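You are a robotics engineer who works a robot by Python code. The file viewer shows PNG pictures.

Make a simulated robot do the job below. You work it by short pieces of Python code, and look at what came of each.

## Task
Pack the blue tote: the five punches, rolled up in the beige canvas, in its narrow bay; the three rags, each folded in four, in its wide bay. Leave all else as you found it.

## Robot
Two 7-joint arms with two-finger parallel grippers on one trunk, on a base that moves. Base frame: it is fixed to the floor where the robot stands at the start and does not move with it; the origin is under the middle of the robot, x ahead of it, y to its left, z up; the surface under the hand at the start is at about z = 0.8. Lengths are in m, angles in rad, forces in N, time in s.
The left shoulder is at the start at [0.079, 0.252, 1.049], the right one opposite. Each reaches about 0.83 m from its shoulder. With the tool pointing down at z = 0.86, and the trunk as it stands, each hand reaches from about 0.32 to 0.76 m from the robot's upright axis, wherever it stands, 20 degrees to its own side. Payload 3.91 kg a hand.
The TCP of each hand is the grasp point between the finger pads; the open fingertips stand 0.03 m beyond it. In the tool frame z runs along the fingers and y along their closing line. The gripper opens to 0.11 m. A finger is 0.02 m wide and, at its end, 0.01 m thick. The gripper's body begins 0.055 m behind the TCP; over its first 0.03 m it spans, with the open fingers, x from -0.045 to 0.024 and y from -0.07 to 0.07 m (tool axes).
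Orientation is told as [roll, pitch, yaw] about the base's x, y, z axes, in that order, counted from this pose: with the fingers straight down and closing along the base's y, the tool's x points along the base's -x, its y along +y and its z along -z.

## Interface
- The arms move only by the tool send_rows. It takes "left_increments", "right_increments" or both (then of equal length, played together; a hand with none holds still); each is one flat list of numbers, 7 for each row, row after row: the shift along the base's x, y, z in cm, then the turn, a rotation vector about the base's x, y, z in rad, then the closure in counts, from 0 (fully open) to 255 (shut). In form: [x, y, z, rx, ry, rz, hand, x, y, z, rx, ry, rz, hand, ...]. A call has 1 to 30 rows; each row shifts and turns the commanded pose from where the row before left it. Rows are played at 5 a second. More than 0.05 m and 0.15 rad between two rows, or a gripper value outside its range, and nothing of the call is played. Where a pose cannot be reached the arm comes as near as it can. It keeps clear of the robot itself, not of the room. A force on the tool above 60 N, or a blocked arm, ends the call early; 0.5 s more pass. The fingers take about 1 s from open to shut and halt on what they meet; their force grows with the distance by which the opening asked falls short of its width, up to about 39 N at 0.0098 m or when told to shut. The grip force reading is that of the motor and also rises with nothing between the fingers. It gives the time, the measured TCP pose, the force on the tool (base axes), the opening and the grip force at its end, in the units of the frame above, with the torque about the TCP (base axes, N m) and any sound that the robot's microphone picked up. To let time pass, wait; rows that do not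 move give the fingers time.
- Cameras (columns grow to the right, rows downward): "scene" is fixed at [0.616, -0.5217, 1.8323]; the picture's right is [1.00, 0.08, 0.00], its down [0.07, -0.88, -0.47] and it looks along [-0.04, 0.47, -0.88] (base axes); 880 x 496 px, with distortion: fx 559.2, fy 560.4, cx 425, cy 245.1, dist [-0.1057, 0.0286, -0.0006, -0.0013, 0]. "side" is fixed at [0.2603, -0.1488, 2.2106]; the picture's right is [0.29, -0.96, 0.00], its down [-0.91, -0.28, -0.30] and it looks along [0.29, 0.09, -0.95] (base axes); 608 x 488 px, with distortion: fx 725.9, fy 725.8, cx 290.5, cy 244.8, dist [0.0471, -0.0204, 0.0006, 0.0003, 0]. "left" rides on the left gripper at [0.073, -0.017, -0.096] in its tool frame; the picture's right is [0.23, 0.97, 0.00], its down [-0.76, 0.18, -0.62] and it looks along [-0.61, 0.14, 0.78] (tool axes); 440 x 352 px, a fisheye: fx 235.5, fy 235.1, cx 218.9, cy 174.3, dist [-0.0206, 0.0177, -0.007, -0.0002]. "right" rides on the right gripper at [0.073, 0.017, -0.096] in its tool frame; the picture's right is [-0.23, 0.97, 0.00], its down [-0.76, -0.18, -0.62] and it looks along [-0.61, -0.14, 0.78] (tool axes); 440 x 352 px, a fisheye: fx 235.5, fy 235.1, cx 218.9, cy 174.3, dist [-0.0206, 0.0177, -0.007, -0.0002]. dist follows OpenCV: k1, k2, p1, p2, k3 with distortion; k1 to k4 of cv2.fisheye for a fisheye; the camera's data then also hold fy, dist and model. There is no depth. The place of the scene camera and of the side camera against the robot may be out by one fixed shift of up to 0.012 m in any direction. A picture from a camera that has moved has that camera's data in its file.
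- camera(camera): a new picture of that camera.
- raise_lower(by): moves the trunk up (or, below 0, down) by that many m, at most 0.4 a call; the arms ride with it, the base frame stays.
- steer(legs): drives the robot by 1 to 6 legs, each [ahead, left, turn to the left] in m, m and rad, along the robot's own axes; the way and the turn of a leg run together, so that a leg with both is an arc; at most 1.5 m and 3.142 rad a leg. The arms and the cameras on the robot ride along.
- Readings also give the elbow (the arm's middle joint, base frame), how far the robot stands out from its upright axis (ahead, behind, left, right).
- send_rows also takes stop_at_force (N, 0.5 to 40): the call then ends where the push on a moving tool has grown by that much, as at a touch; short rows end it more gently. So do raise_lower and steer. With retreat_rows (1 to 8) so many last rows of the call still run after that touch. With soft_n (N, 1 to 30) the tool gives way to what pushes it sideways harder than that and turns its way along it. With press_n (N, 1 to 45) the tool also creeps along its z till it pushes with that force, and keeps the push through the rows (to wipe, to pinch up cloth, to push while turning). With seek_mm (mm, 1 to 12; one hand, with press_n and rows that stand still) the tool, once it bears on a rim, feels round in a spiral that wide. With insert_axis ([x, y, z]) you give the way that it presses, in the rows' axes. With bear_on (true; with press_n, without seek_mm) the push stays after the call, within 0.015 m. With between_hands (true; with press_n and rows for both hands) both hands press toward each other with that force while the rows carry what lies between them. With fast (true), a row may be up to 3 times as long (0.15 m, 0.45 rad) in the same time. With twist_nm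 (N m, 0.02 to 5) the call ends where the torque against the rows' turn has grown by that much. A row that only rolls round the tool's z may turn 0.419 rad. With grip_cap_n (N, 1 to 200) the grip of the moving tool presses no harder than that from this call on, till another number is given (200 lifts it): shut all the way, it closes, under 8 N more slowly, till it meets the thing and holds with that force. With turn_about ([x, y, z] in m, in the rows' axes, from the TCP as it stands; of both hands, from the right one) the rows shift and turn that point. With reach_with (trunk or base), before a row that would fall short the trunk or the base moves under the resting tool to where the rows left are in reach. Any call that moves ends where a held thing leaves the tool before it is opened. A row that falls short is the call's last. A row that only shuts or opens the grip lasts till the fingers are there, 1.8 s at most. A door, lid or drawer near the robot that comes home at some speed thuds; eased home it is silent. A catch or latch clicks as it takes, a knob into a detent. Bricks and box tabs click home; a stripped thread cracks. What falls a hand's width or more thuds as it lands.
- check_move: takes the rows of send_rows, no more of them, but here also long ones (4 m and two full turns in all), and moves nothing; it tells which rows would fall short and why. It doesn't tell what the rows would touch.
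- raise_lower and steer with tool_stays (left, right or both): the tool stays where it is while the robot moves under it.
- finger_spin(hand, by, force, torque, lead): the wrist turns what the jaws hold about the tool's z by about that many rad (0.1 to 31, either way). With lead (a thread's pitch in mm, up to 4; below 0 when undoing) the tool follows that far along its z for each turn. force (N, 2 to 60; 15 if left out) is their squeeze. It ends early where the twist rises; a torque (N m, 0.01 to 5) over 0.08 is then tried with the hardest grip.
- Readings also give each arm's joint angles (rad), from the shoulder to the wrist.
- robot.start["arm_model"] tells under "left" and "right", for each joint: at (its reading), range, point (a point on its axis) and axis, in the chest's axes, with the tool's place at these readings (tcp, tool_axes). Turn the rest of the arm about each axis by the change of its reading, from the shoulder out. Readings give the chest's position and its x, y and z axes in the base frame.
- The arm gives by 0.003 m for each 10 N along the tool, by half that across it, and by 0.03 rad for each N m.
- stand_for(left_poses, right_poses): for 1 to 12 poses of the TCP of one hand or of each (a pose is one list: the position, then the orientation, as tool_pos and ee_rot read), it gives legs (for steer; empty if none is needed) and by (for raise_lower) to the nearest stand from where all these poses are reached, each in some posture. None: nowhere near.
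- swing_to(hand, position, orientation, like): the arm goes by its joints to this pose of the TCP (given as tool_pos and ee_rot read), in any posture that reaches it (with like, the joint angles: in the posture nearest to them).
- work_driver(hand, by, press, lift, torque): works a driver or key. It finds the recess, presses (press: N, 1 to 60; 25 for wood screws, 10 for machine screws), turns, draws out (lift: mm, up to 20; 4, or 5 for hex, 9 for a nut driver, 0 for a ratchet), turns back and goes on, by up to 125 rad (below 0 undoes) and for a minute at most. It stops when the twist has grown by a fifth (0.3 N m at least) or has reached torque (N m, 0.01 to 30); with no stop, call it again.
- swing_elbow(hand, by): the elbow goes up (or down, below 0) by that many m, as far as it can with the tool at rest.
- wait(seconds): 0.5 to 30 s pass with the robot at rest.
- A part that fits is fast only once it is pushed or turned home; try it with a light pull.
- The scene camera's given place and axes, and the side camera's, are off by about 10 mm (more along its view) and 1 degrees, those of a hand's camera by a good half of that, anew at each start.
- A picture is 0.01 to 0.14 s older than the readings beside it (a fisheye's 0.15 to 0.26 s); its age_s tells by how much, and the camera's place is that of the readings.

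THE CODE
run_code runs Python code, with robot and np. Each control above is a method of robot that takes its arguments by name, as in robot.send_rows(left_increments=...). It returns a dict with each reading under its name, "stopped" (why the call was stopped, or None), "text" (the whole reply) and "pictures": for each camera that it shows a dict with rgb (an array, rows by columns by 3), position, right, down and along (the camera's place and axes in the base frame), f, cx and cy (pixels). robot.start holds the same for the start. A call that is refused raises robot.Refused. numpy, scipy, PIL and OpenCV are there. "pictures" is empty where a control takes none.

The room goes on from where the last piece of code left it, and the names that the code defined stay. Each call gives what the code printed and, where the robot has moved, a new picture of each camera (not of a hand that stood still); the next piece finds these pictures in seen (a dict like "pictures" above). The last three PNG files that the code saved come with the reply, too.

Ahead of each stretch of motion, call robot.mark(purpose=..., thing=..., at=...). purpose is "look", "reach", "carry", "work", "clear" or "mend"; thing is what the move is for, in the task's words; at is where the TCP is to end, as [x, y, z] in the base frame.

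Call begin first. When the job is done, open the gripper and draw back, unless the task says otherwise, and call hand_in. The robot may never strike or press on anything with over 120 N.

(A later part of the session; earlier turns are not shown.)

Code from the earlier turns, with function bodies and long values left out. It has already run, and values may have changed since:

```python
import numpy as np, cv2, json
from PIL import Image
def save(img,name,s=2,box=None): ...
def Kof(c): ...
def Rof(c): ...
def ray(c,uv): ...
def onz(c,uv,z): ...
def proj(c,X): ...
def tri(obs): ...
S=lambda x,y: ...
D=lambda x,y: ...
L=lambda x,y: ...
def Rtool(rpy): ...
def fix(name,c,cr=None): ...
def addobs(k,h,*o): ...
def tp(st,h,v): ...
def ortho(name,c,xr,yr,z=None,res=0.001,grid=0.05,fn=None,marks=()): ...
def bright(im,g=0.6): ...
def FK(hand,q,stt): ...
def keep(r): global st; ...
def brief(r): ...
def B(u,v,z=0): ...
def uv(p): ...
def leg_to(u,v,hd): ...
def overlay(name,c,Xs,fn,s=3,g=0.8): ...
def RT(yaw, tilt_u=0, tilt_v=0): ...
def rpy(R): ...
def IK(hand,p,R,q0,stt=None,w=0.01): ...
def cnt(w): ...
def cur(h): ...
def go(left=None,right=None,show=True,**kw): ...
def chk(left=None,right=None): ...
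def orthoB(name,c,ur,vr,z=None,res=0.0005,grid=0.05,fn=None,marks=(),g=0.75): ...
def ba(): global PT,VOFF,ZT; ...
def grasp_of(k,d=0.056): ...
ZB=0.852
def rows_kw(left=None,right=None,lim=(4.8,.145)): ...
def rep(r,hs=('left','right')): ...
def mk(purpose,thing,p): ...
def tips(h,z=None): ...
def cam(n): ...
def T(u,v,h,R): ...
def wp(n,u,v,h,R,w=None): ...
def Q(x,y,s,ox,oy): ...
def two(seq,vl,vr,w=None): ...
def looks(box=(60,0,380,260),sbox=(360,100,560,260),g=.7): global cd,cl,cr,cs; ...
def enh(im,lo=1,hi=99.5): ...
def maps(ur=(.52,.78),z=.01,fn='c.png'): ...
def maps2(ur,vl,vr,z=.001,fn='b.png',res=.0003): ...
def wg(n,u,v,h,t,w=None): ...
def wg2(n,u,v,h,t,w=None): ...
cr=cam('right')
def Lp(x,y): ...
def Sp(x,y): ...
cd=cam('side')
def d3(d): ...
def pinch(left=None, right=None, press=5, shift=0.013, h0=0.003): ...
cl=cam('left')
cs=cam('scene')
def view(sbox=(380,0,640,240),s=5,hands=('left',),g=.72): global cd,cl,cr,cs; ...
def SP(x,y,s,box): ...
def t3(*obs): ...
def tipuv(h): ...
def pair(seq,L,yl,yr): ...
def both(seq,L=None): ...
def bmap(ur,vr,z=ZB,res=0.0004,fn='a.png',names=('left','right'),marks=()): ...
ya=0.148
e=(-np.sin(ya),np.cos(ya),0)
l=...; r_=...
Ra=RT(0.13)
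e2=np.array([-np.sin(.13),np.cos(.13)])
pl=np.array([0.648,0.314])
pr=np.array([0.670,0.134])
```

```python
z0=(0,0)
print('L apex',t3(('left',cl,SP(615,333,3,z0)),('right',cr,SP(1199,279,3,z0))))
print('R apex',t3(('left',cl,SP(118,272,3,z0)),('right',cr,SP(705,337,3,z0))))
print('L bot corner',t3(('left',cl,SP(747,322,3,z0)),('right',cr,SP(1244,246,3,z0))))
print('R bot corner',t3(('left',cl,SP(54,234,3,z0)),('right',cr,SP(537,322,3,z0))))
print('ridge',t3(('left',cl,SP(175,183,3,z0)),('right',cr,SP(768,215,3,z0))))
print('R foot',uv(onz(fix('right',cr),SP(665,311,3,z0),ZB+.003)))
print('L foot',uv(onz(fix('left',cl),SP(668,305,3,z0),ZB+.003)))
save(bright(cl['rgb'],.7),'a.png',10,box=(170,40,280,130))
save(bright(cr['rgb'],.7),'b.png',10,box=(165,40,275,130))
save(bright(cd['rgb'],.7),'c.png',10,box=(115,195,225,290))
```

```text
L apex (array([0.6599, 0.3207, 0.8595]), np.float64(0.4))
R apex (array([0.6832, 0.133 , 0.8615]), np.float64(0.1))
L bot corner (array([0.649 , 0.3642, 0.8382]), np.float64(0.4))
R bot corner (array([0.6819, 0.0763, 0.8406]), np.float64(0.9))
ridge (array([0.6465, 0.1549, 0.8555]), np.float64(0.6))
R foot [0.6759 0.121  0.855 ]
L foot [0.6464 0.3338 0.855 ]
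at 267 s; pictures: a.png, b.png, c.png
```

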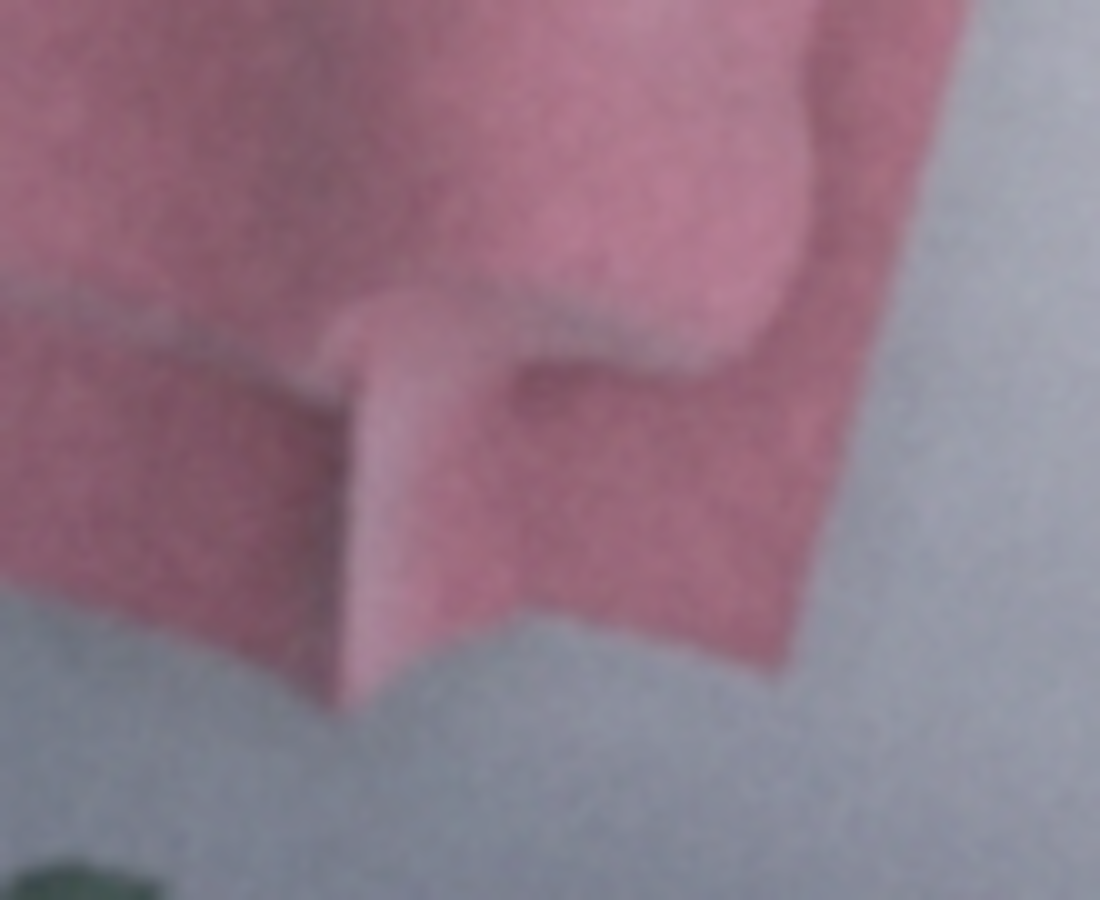

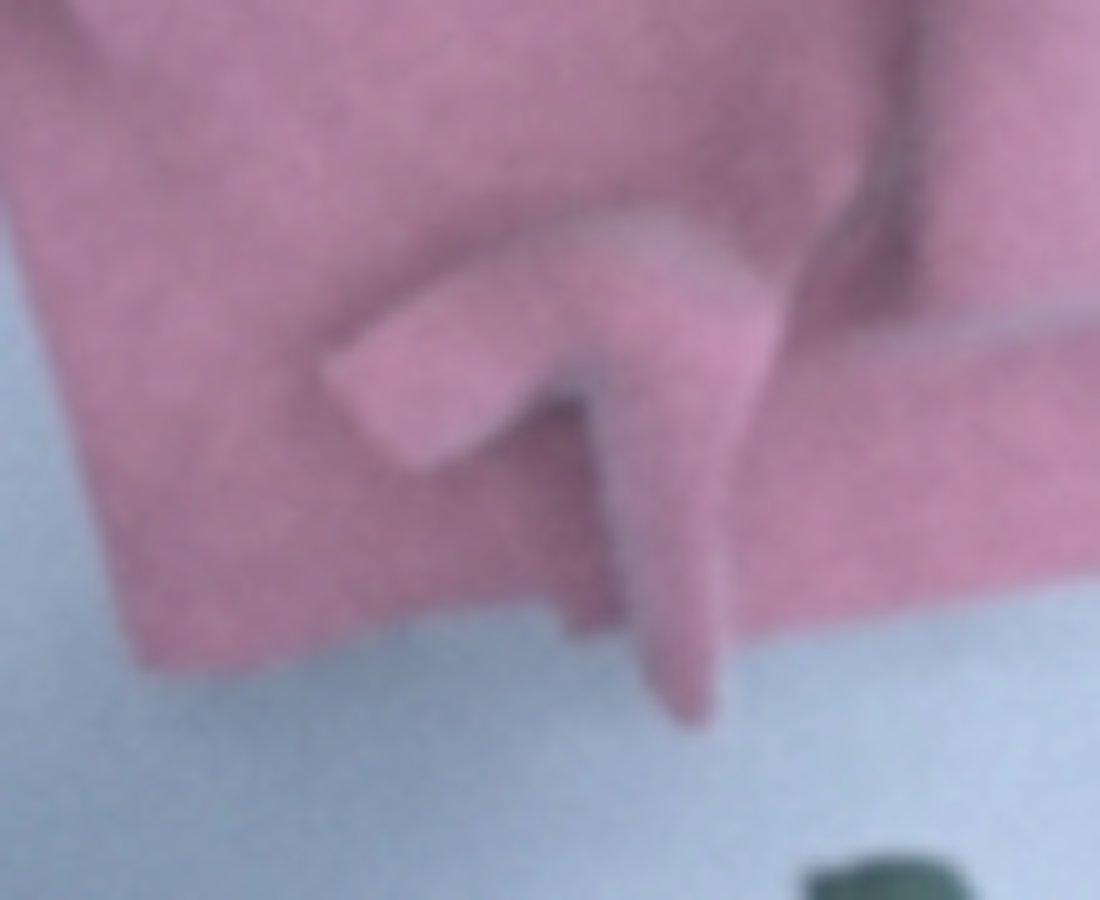

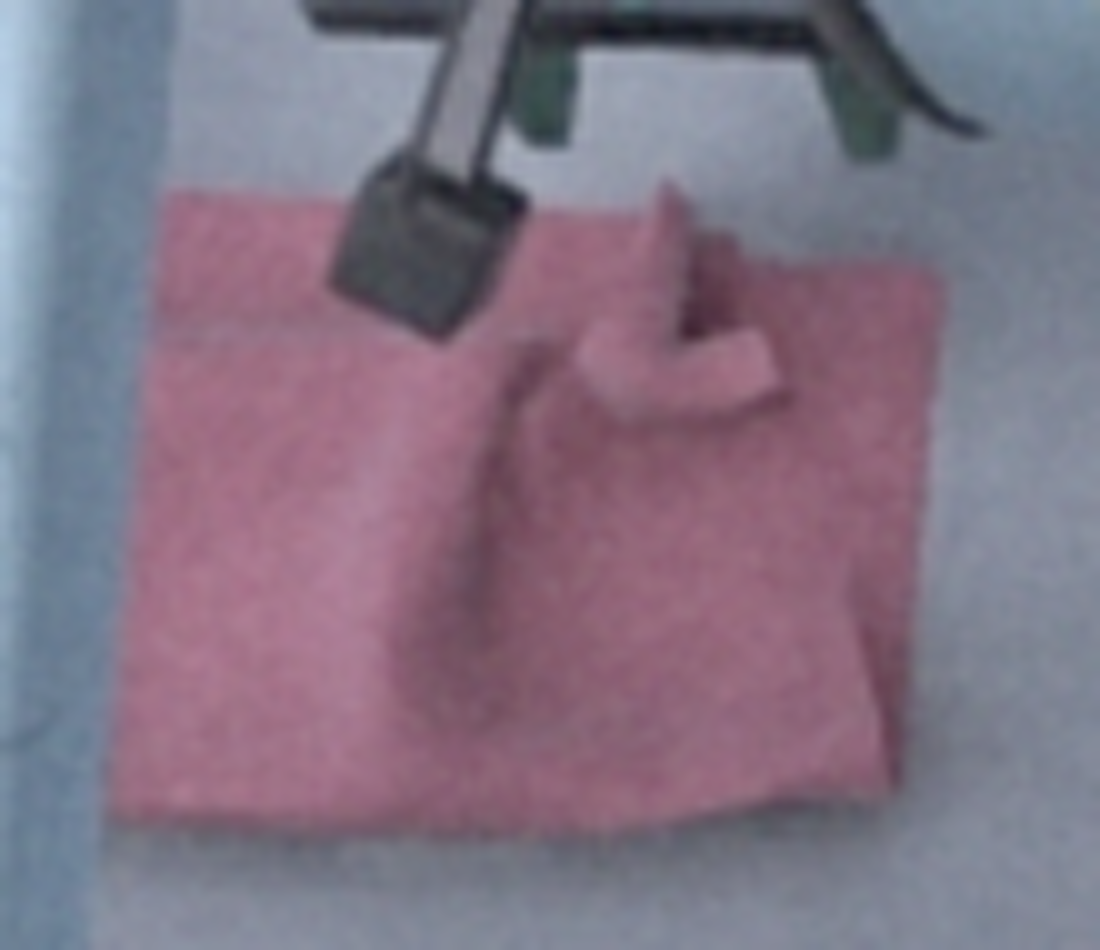

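```python
pl=np.array([0.643,0.313]);pr=np.array([0.668,0.138])
mk('work','the pink rag',T(*(pr-e2*.02),0.004,Ra))
r=go([wp(3,*pl,0.032,Ra,0.026),wp(3,*pl,0.004,Ra,0.026)],[wp(3,*pr,0.032,Ra,0.022),wp(3,*pr,0.005,Ra,0.022)],show=False)
r=go([(2,None,None,None)],[(2,None,None,None)],press_n=3)
a,b=cur('left')[0],cur('right')[0]
save(bright(cam('right')['rgb'],.75),'c.png',3,box=(0,0,440,270))
r=go([(5,a+d3(e2)*.012,None,0.05),(1,None,None,None)],[(5,b-d3(e2)*.02,None,0.062),(1,None,None,None)],press_n=3)
mk('clear','the pink rag',T(*(pr-e2*.02),0.08,Ra))
r=go([wp(4,*(pl+e2*.014),0.08,Ra,0.05)],[wp(4,*(pr-e2*.02),0.08,Ra,0.062)])
cl=cam('left');cr=cam('right');cs=cam('scene');cd=cam('side')
save(np.vstack([bright(cl['rgb'],.78)[:170],bright(cr['rgb'],.78)[:170]]),'a.png',3)
save(bright(cd['rgb'],.7),'b.png',10,box=(115,195,225,290))
```

```text
t 269.3 stopped: None
  left uvz [0.6442 0.3129 0.8841] rpy [0.0, -0.002, 0.23] w 0.0255 gf 0.0 F [-0.1, 0.3, -0.1] T [-0.04, -0.01, 0.0] q [1.836, 0.435, -2.14, 1.909, -1.737, 1.04, -1.506]
  right uvz [0.6685 0.1377 0.8851] rpy [-0.004, -0.005, 0.223] w 0.0224 gf 0.3 F [-0.1, 0.0, 1.9] T [-0.02, -0.02, 0.02] q [1.63, 0.382, -1.862, 1.759, -1.806, 1.26, -1.822]
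t 271.1 stopped: None
  left uvz [0.6429 0.3241 0.8832] rpy [-0.004, -0.003, 0.23] w 0.0499 gf 0.1 F [-0.1, -1.3, 2.8] T [0.01, 0.0, 0.01] q [1.84, 0.468, -2.149, 1.93, -1.751, 1.033, -1.515]
  right uvz [0.6706 0.118  0.8846] rpy [0.005, -0.005, 0.225] w 0.0598 gf 0.8 F [-0.4, 1.3, 2.6] T [0.11, 0.01, 0.01] q [1.632, 0.44, -1.866, 1.785, -1.808, 1.244, -1.855]
t 272.4 stopped: None
  left uvz [0.6402 0.3275 0.9606] rpy [0.007, 0.004, 0.231] w 0.0499 gf 0.1 F [-0.3, 0.1, -0.6] T [0.0, -0.03, 0.0] q [1.981, 0.531, -2.061, 2.033, -1.599, 1.152, -1.548]
  right uvz [0.6707 0.1174 0.9611] rpy [0.0, 0.003, 0.234] w 0.0629 gf 0.1 F [0.1, 0.0, 0.1] T [0.0, 0.03, 0.01] q [1.752, 0.475, -1.78, 1.873, -1.676, 1.365, -1.859]
at 272 s; pictures: scene, right, left, side, c.png, a.png, b.png
```

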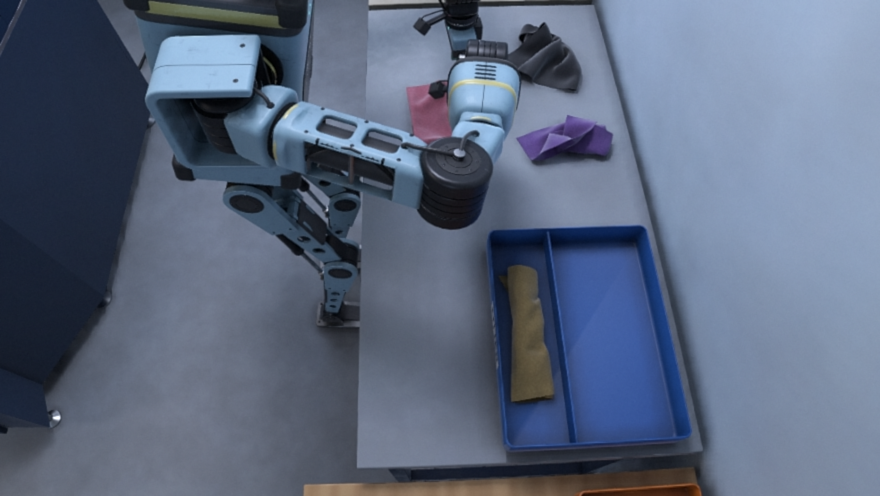

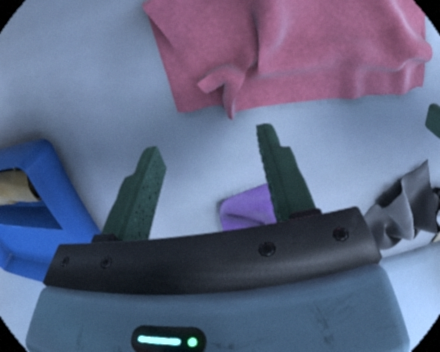

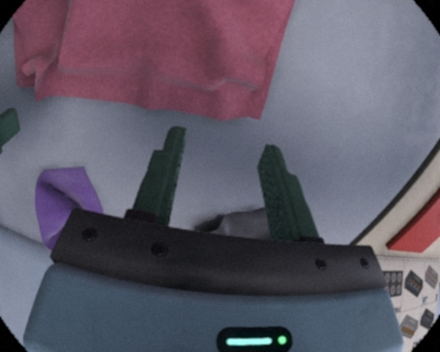

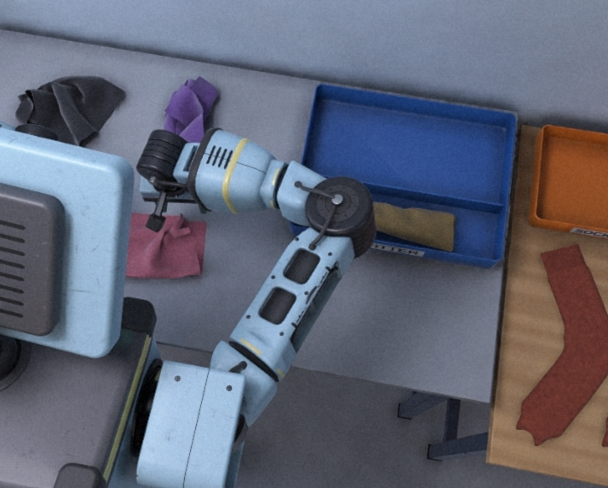

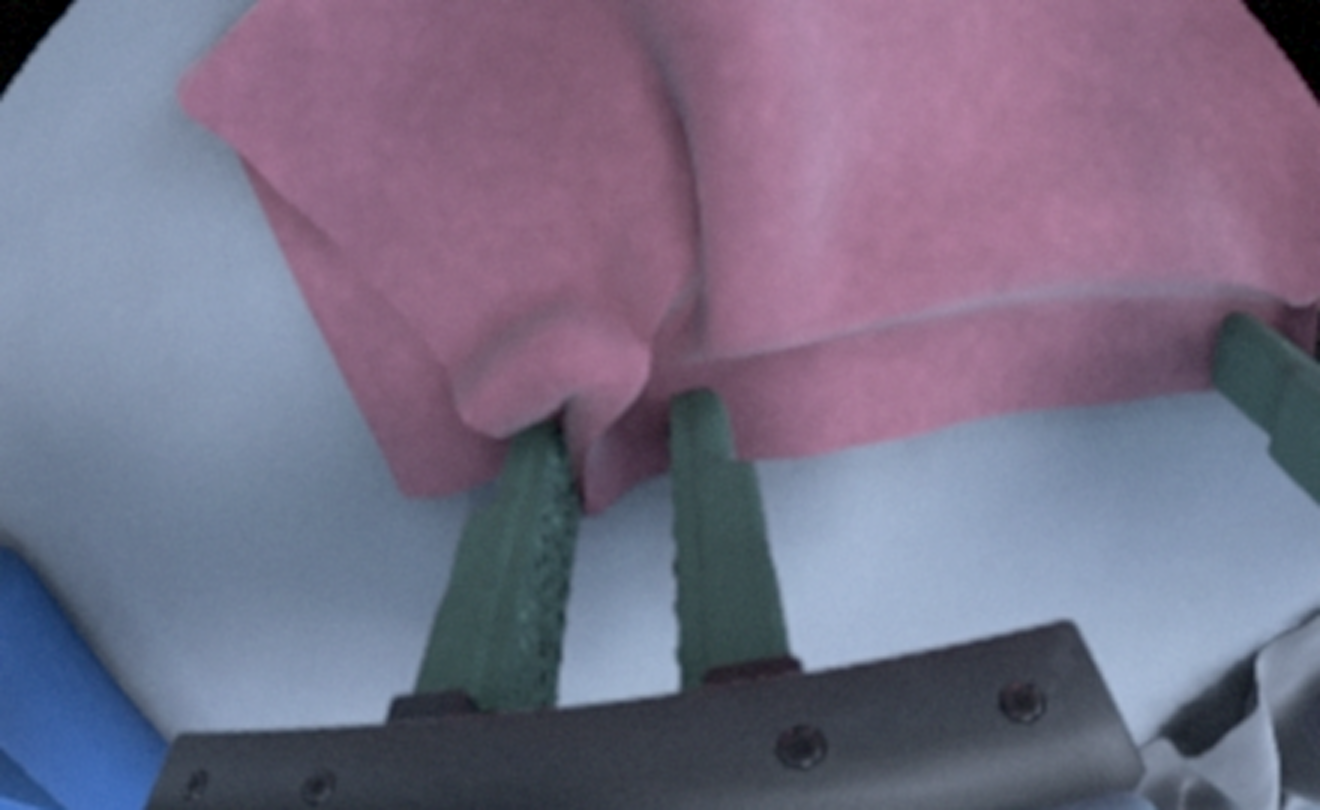

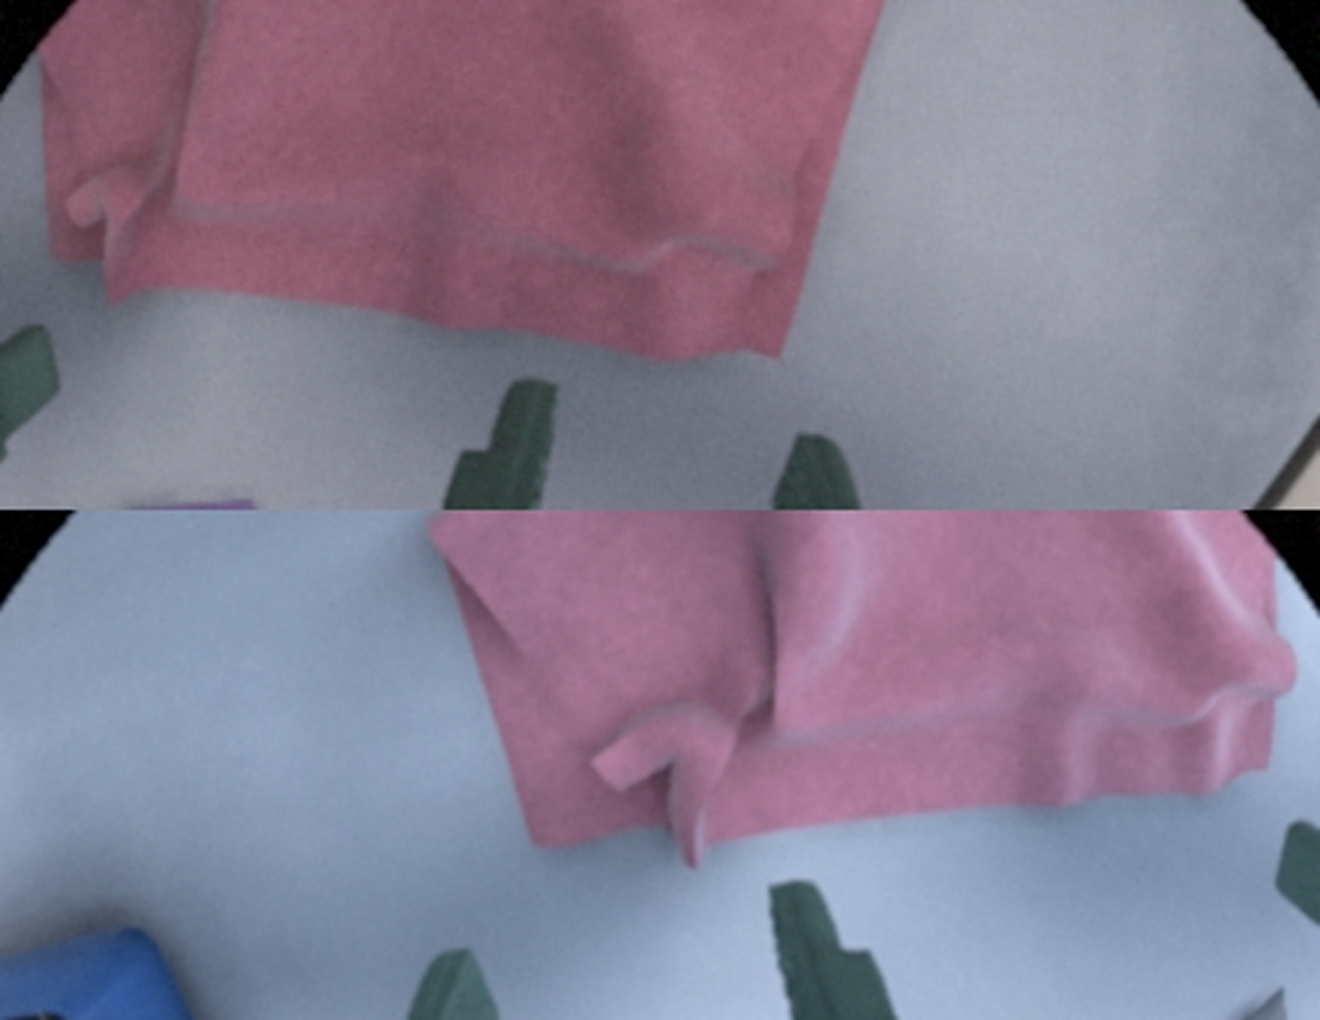

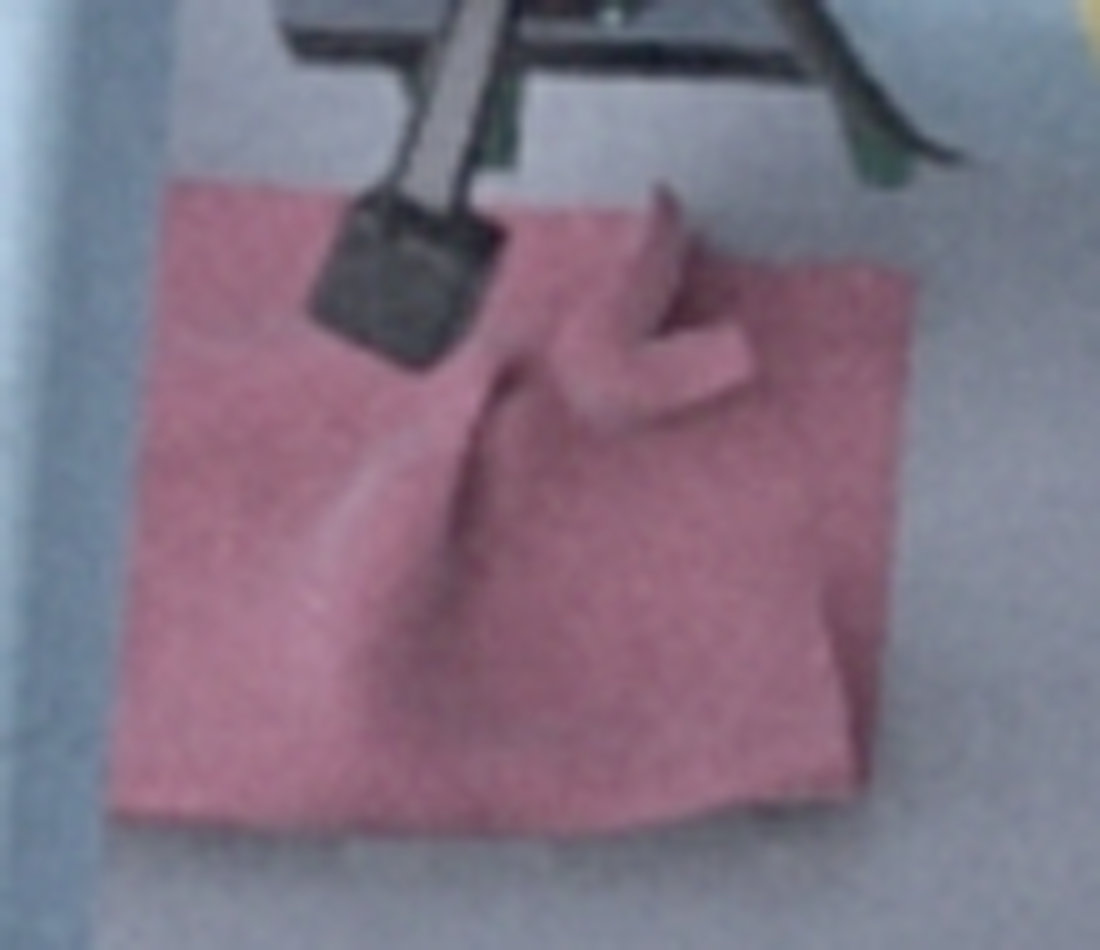

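```python
mk('work','the pink rag',T(0.673,0.095,0.004,Ra))
r=go([wp(4,0.640,0.326,0.03,Ra,0.04),wp(2,0.640,0.326,0.012,Ra),wp(3,0.640,0.326,0.002,Ra)],
     [wp(4,0.669,0.110,0.016,Ra,0.0),wp(2,0.667,0.126,0.013,Ra),wp(3,0.665,0.142,0.007,Ra)],show=False)
r=go([(3,None,None,None)],[(3,None,None,None)],press_n=2.5)
save(bright(cam('right')['rgb'],.75),'c.png',3,box=(0,0,440,270))
b=cur('right')[0]
r=go([(6,None,None,None)],[(6,b-d3(e2)*.044,None,None)],press_n=2.5)
mk('clear','the pink rag',T(0.67,0.10,0.07,Ra))
r=go([wp(4,0.640,0.335,0.08,Ra,0.04)],[wp(4,0.665,0.105,0.07,Ra,0.05)])
cl=cam('left');cr=cam('right');cs=cam('scene');cd=cam('side')
save(np.vstack([bright(cl['rgb'],.78)[:170],bright(cr['rgb'],.78)[:170]]),'a.png',3)
save(bright(cd['rgb'],.7),'b.png',10,box=(115,195,225,290))
```

```text
t 275.5 stopped: None
  left uvz [0.6407 0.3257 0.8835] rpy [0.0, 0.0, 0.232] w 0.0398 gf 0.1 F [-0.3, 0.1, 2.4] T [0.02, 0.01, 0.0] q [1.836, 0.475, -2.145, 1.936, -1.752, 1.04, -1.515]
  right uvz [0.6653 0.1421 0.8871] rpy [-0.004, -0.003, 0.225] w 0.0 gf 27.6 F [0.1, -0.1, 0.4] T [0.01, 0.01, 0.02] q [1.62, 0.375, -1.845, 1.766, -1.813, 1.279, -1.813]
t 277.2 stopped: None
  left uvz [0.6407 0.3256 0.8835] rpy [-0.002, 0.0, 0.232] w 0.0398 gf 0.5 F [0.1, -0.4, 2.5] T [0.0, -0.01, 0.0] q [1.836, 0.475, -2.143, 1.936, -1.752, 1.04, -1.515]
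  right uvz [0.6707 0.0998 0.8845] rpy [0.0, -0.004, 0.225] w 0.0 gf 28.1 F [-0.7, 1.2, 3.1] T [0.05, 0.04, 0.01] q [1.623, 0.492, -1.857, 1.812, -1.82, 1.255, -1.881]
t 278.6 stopped: None
  left uvz [0.6394 0.3356 0.9605] rpy [-0.002, 0.002, 0.223] w 0.0398 gf 0.0 F [0.0, 0.1, -0.3] T [-0.01, 0.0, 0.0] q [1.979, 0.564, -2.063, 2.053, -1.613, 1.148, -1.564]
  right uvz [0.6648 0.1042 0.9518] rpy [-0.007, -0.003, 0.23] w 0.0499 gf 0.0 F [0.4, -0.2, 0.6] T [0.03, 0.06, 0.02] q [1.73, 0.513, -1.784, 1.913, -1.717, 1.365, -1.847]
at 279 s; pictures: scene, right, left, side, c.png, a.png, b.png
```

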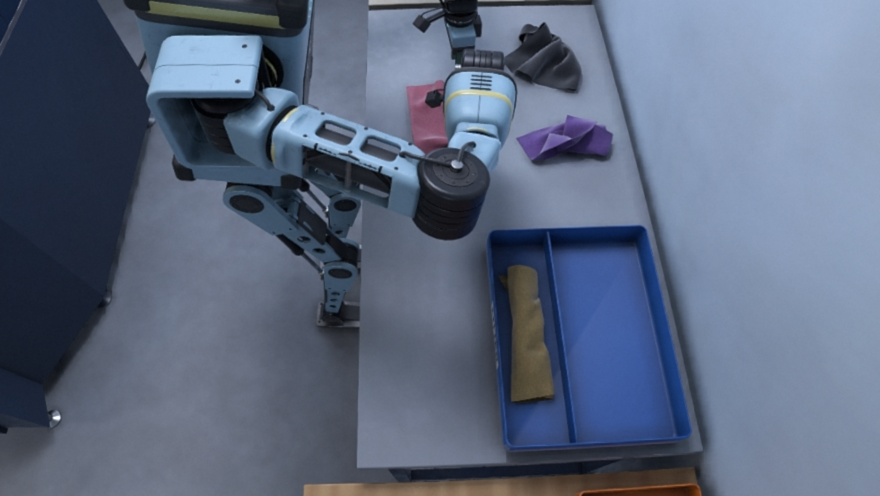

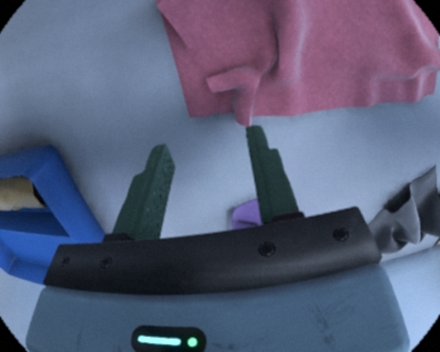

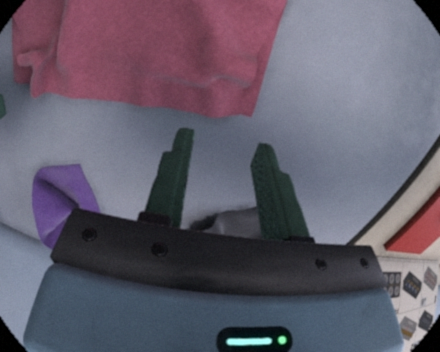

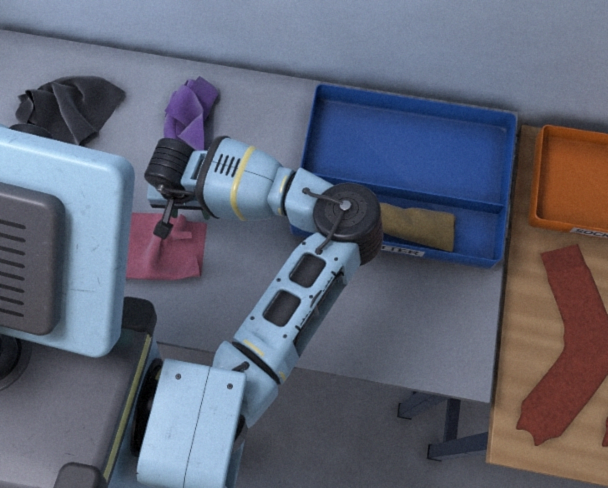

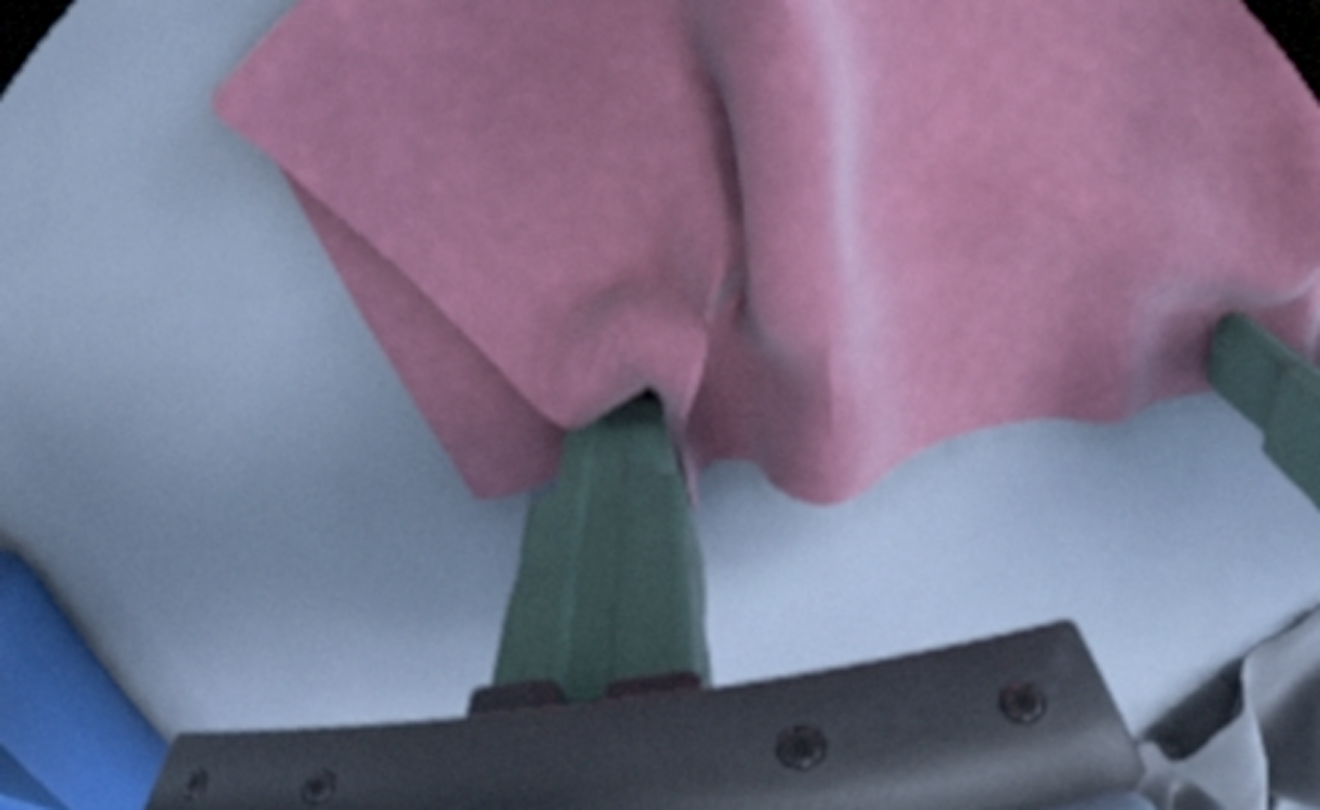

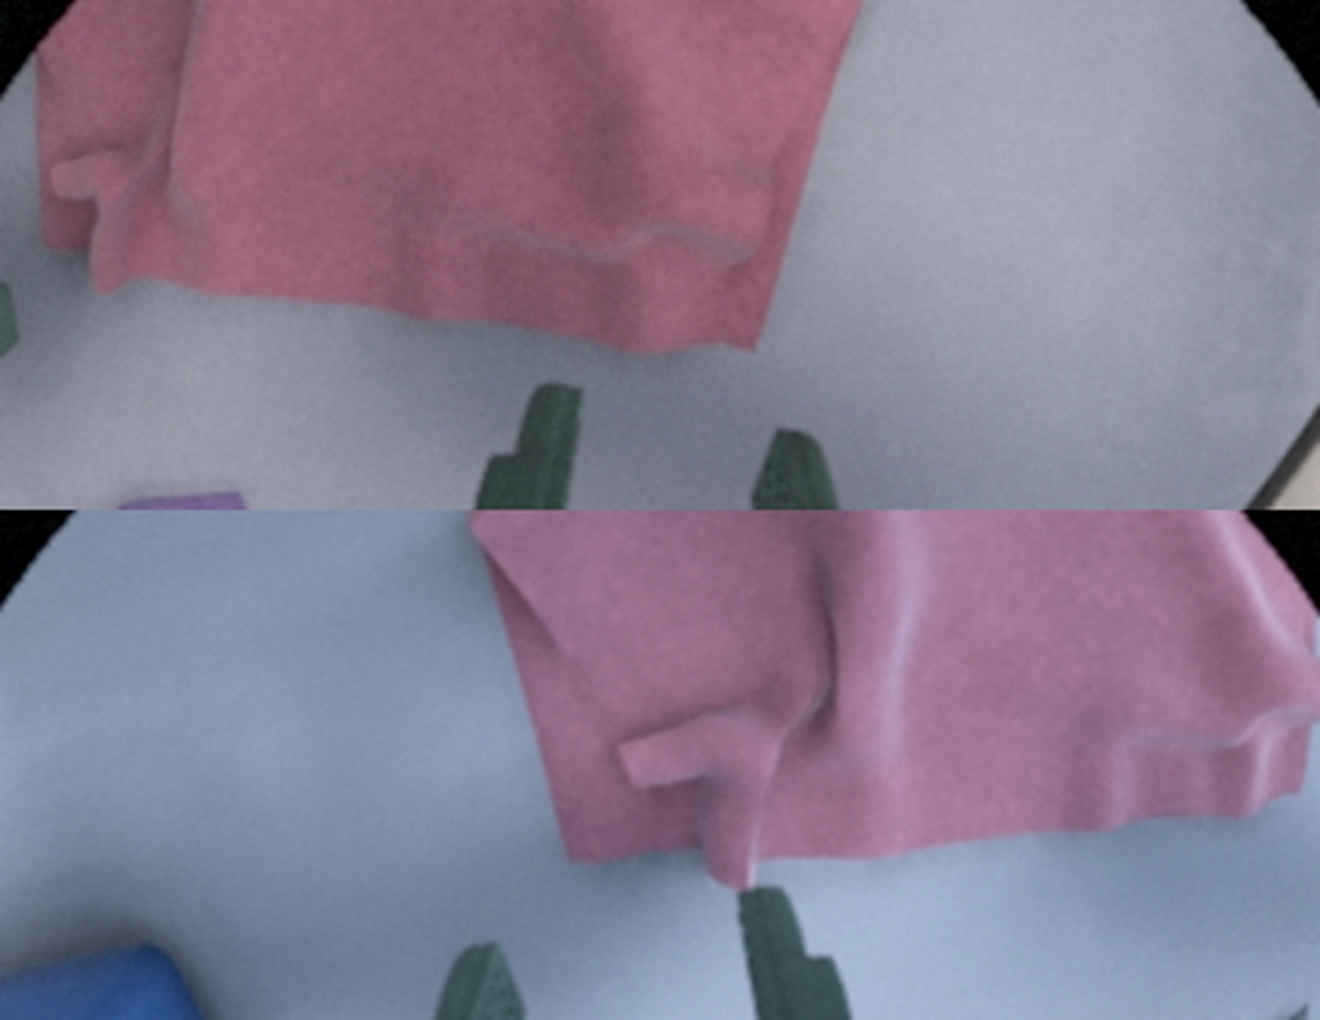

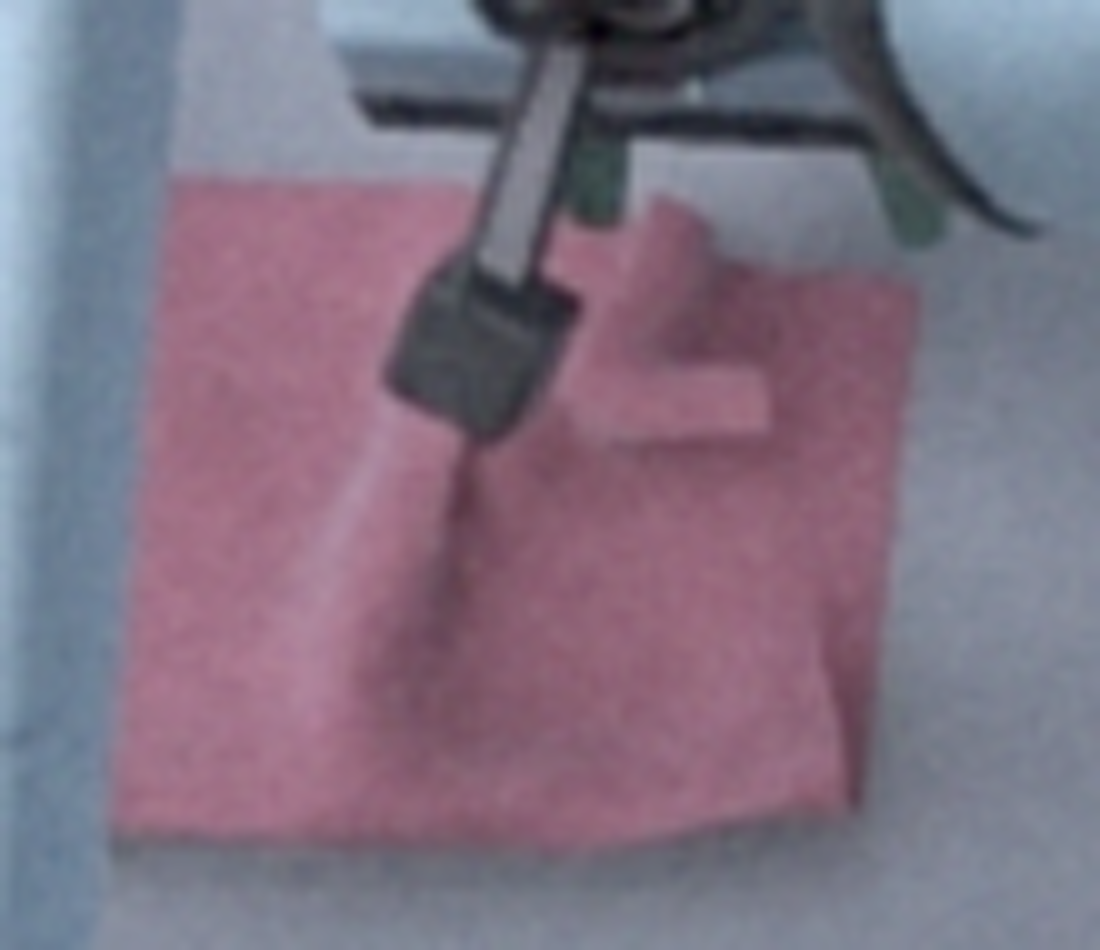

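```python
bmap((0.49,0.72),(0.03,0.41),res=0.00045,fn='a.png',names=('left','right','scene','side'))
```

```text
at 279 s; pictures: none, as the robot has not moved
```

View a.png

```text
The path a.png is not an absolute path, it should start with `/`. Maybe you meant /a.png?
```

```python
bmap((0.49,0.72),(0.03,0.41),res=0.0004,fn='a.png',names=('left','right'))
bmap((0.49,0.72),(0.03,0.41),res=0.0004,fn='b.png',names=('scene','side'))
```

```text
at 279 s; pictures: a.png, b.png
```

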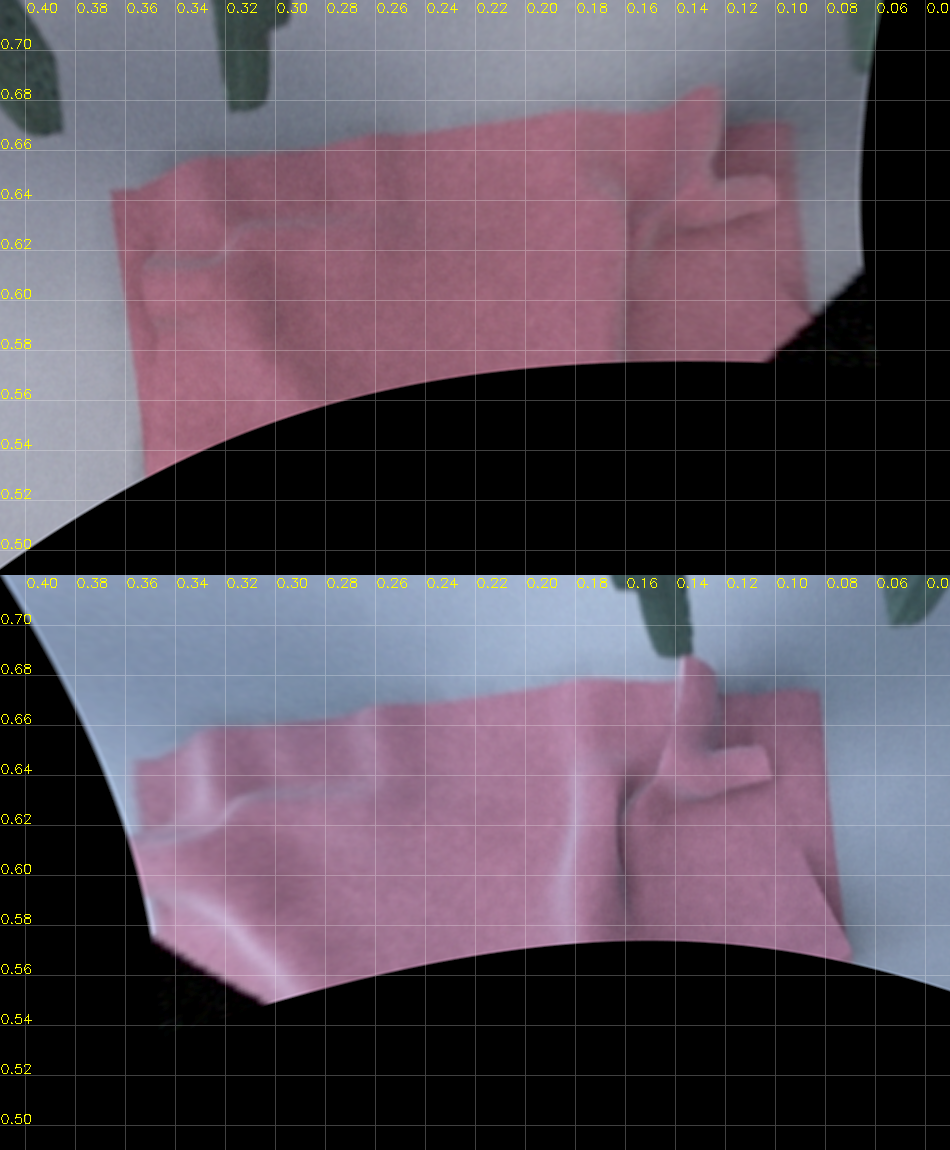

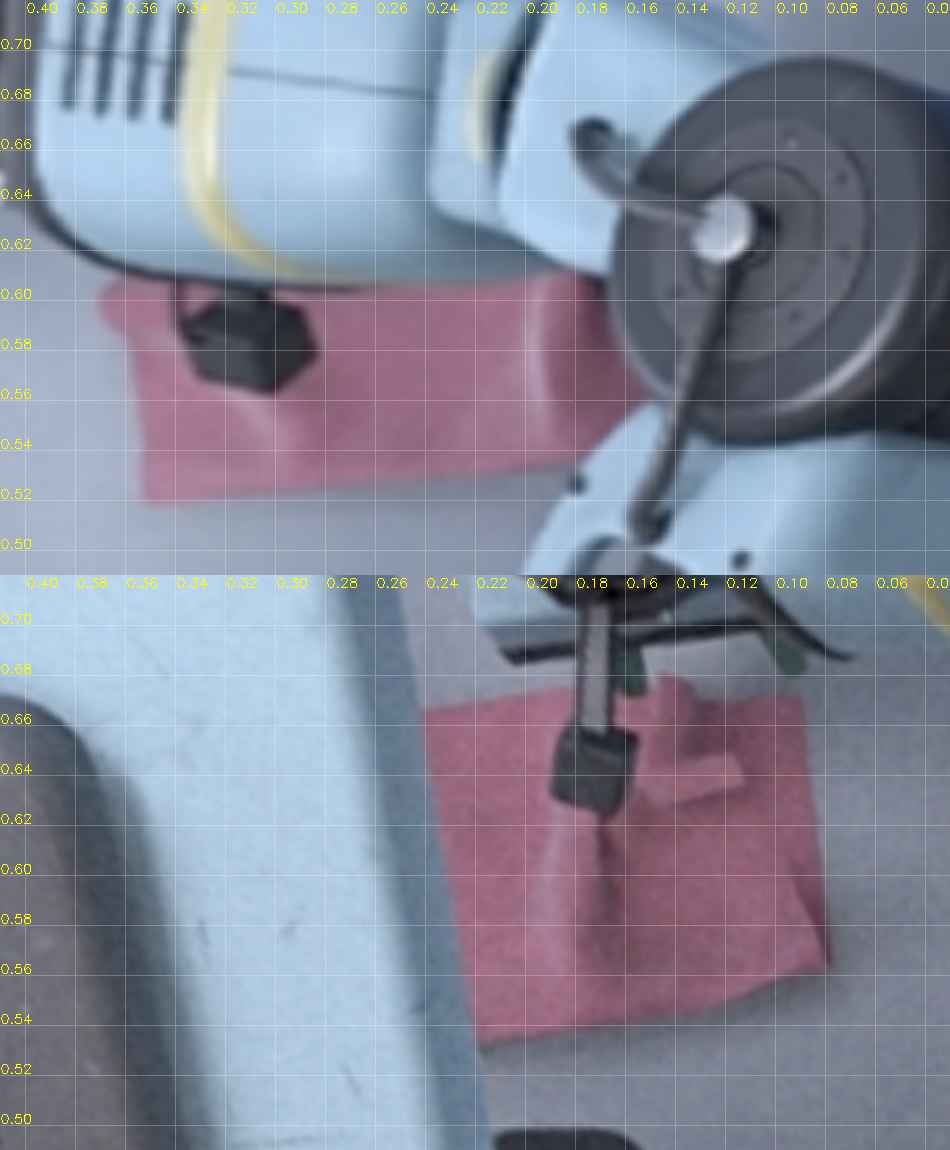

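```python
Rc=RT(0.115); gc=np.array([0.600,0.2125])
mk('reach','the pink rag',T(*gc,0.004,Rc))
r=go([wp(7,0.71,0.50,0.13,RT(0.1),0.04)],[wp(2,0.65,0.13,0.068,Ra,0.052),wp(5,*gc,0.04,Rc,0.052)],show=False)
r=go(right=[wp(3,*gc,0.004,Rc)],show=False,grip_cap_n=200)
r=go(right=[(3,None,None,None)],press_n=7)
r=go(right=[(4,None,None,0.0),(2,None,None,None)],press_n=7)
print(r['text'][:300])
view(hands=('right','left'),sbox=(330,0,640,260),s=4)
```

```text
t 282.5 stopped: None
  right uvz [0.6006 0.2117 0.8833] rpy [0.0, 0.003, 0.213] w 0.0517 gf 0.1 F [0.1, -0.5, 7.9] T [-0.14, -0.09, 0.01] q [1.574, 0.195, -1.847, 1.817, -1.864, 1.323, -1.562]
t 285.3 stopped: None
  right uvz [0.6008 0.2121 0.8834] rpy [0.001, -0.003, 0.213] w 0.0091 gf 38.5 F [-0.1, 0.5, 7.4] T [-0.08, 0.05, 0.0] q [1.574, 0.197, -1.848, 1.822, -1.873, 1.321, -1.557]
time: 285.3
left_tool_pos: [0.6568, 0.5686, 1.0123]
left_ee_rot: [0.002, -0.004, 0.206]
left_wrist_force: [-0.1, 0.1, -0.5]
left_mean force: [-0.05, 0.06, -0.38]
left_ft_torque: [-0.01, -0.01, -0.01]
left_width: 0.0398
left_grasp_force: 0.1
left_joint angles: [2.11, 0.925, -2.093, 1.868, -1.468, 1.2
at 285 s; pictures: scene, right, left, side, c.png, a.png, b.png
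```

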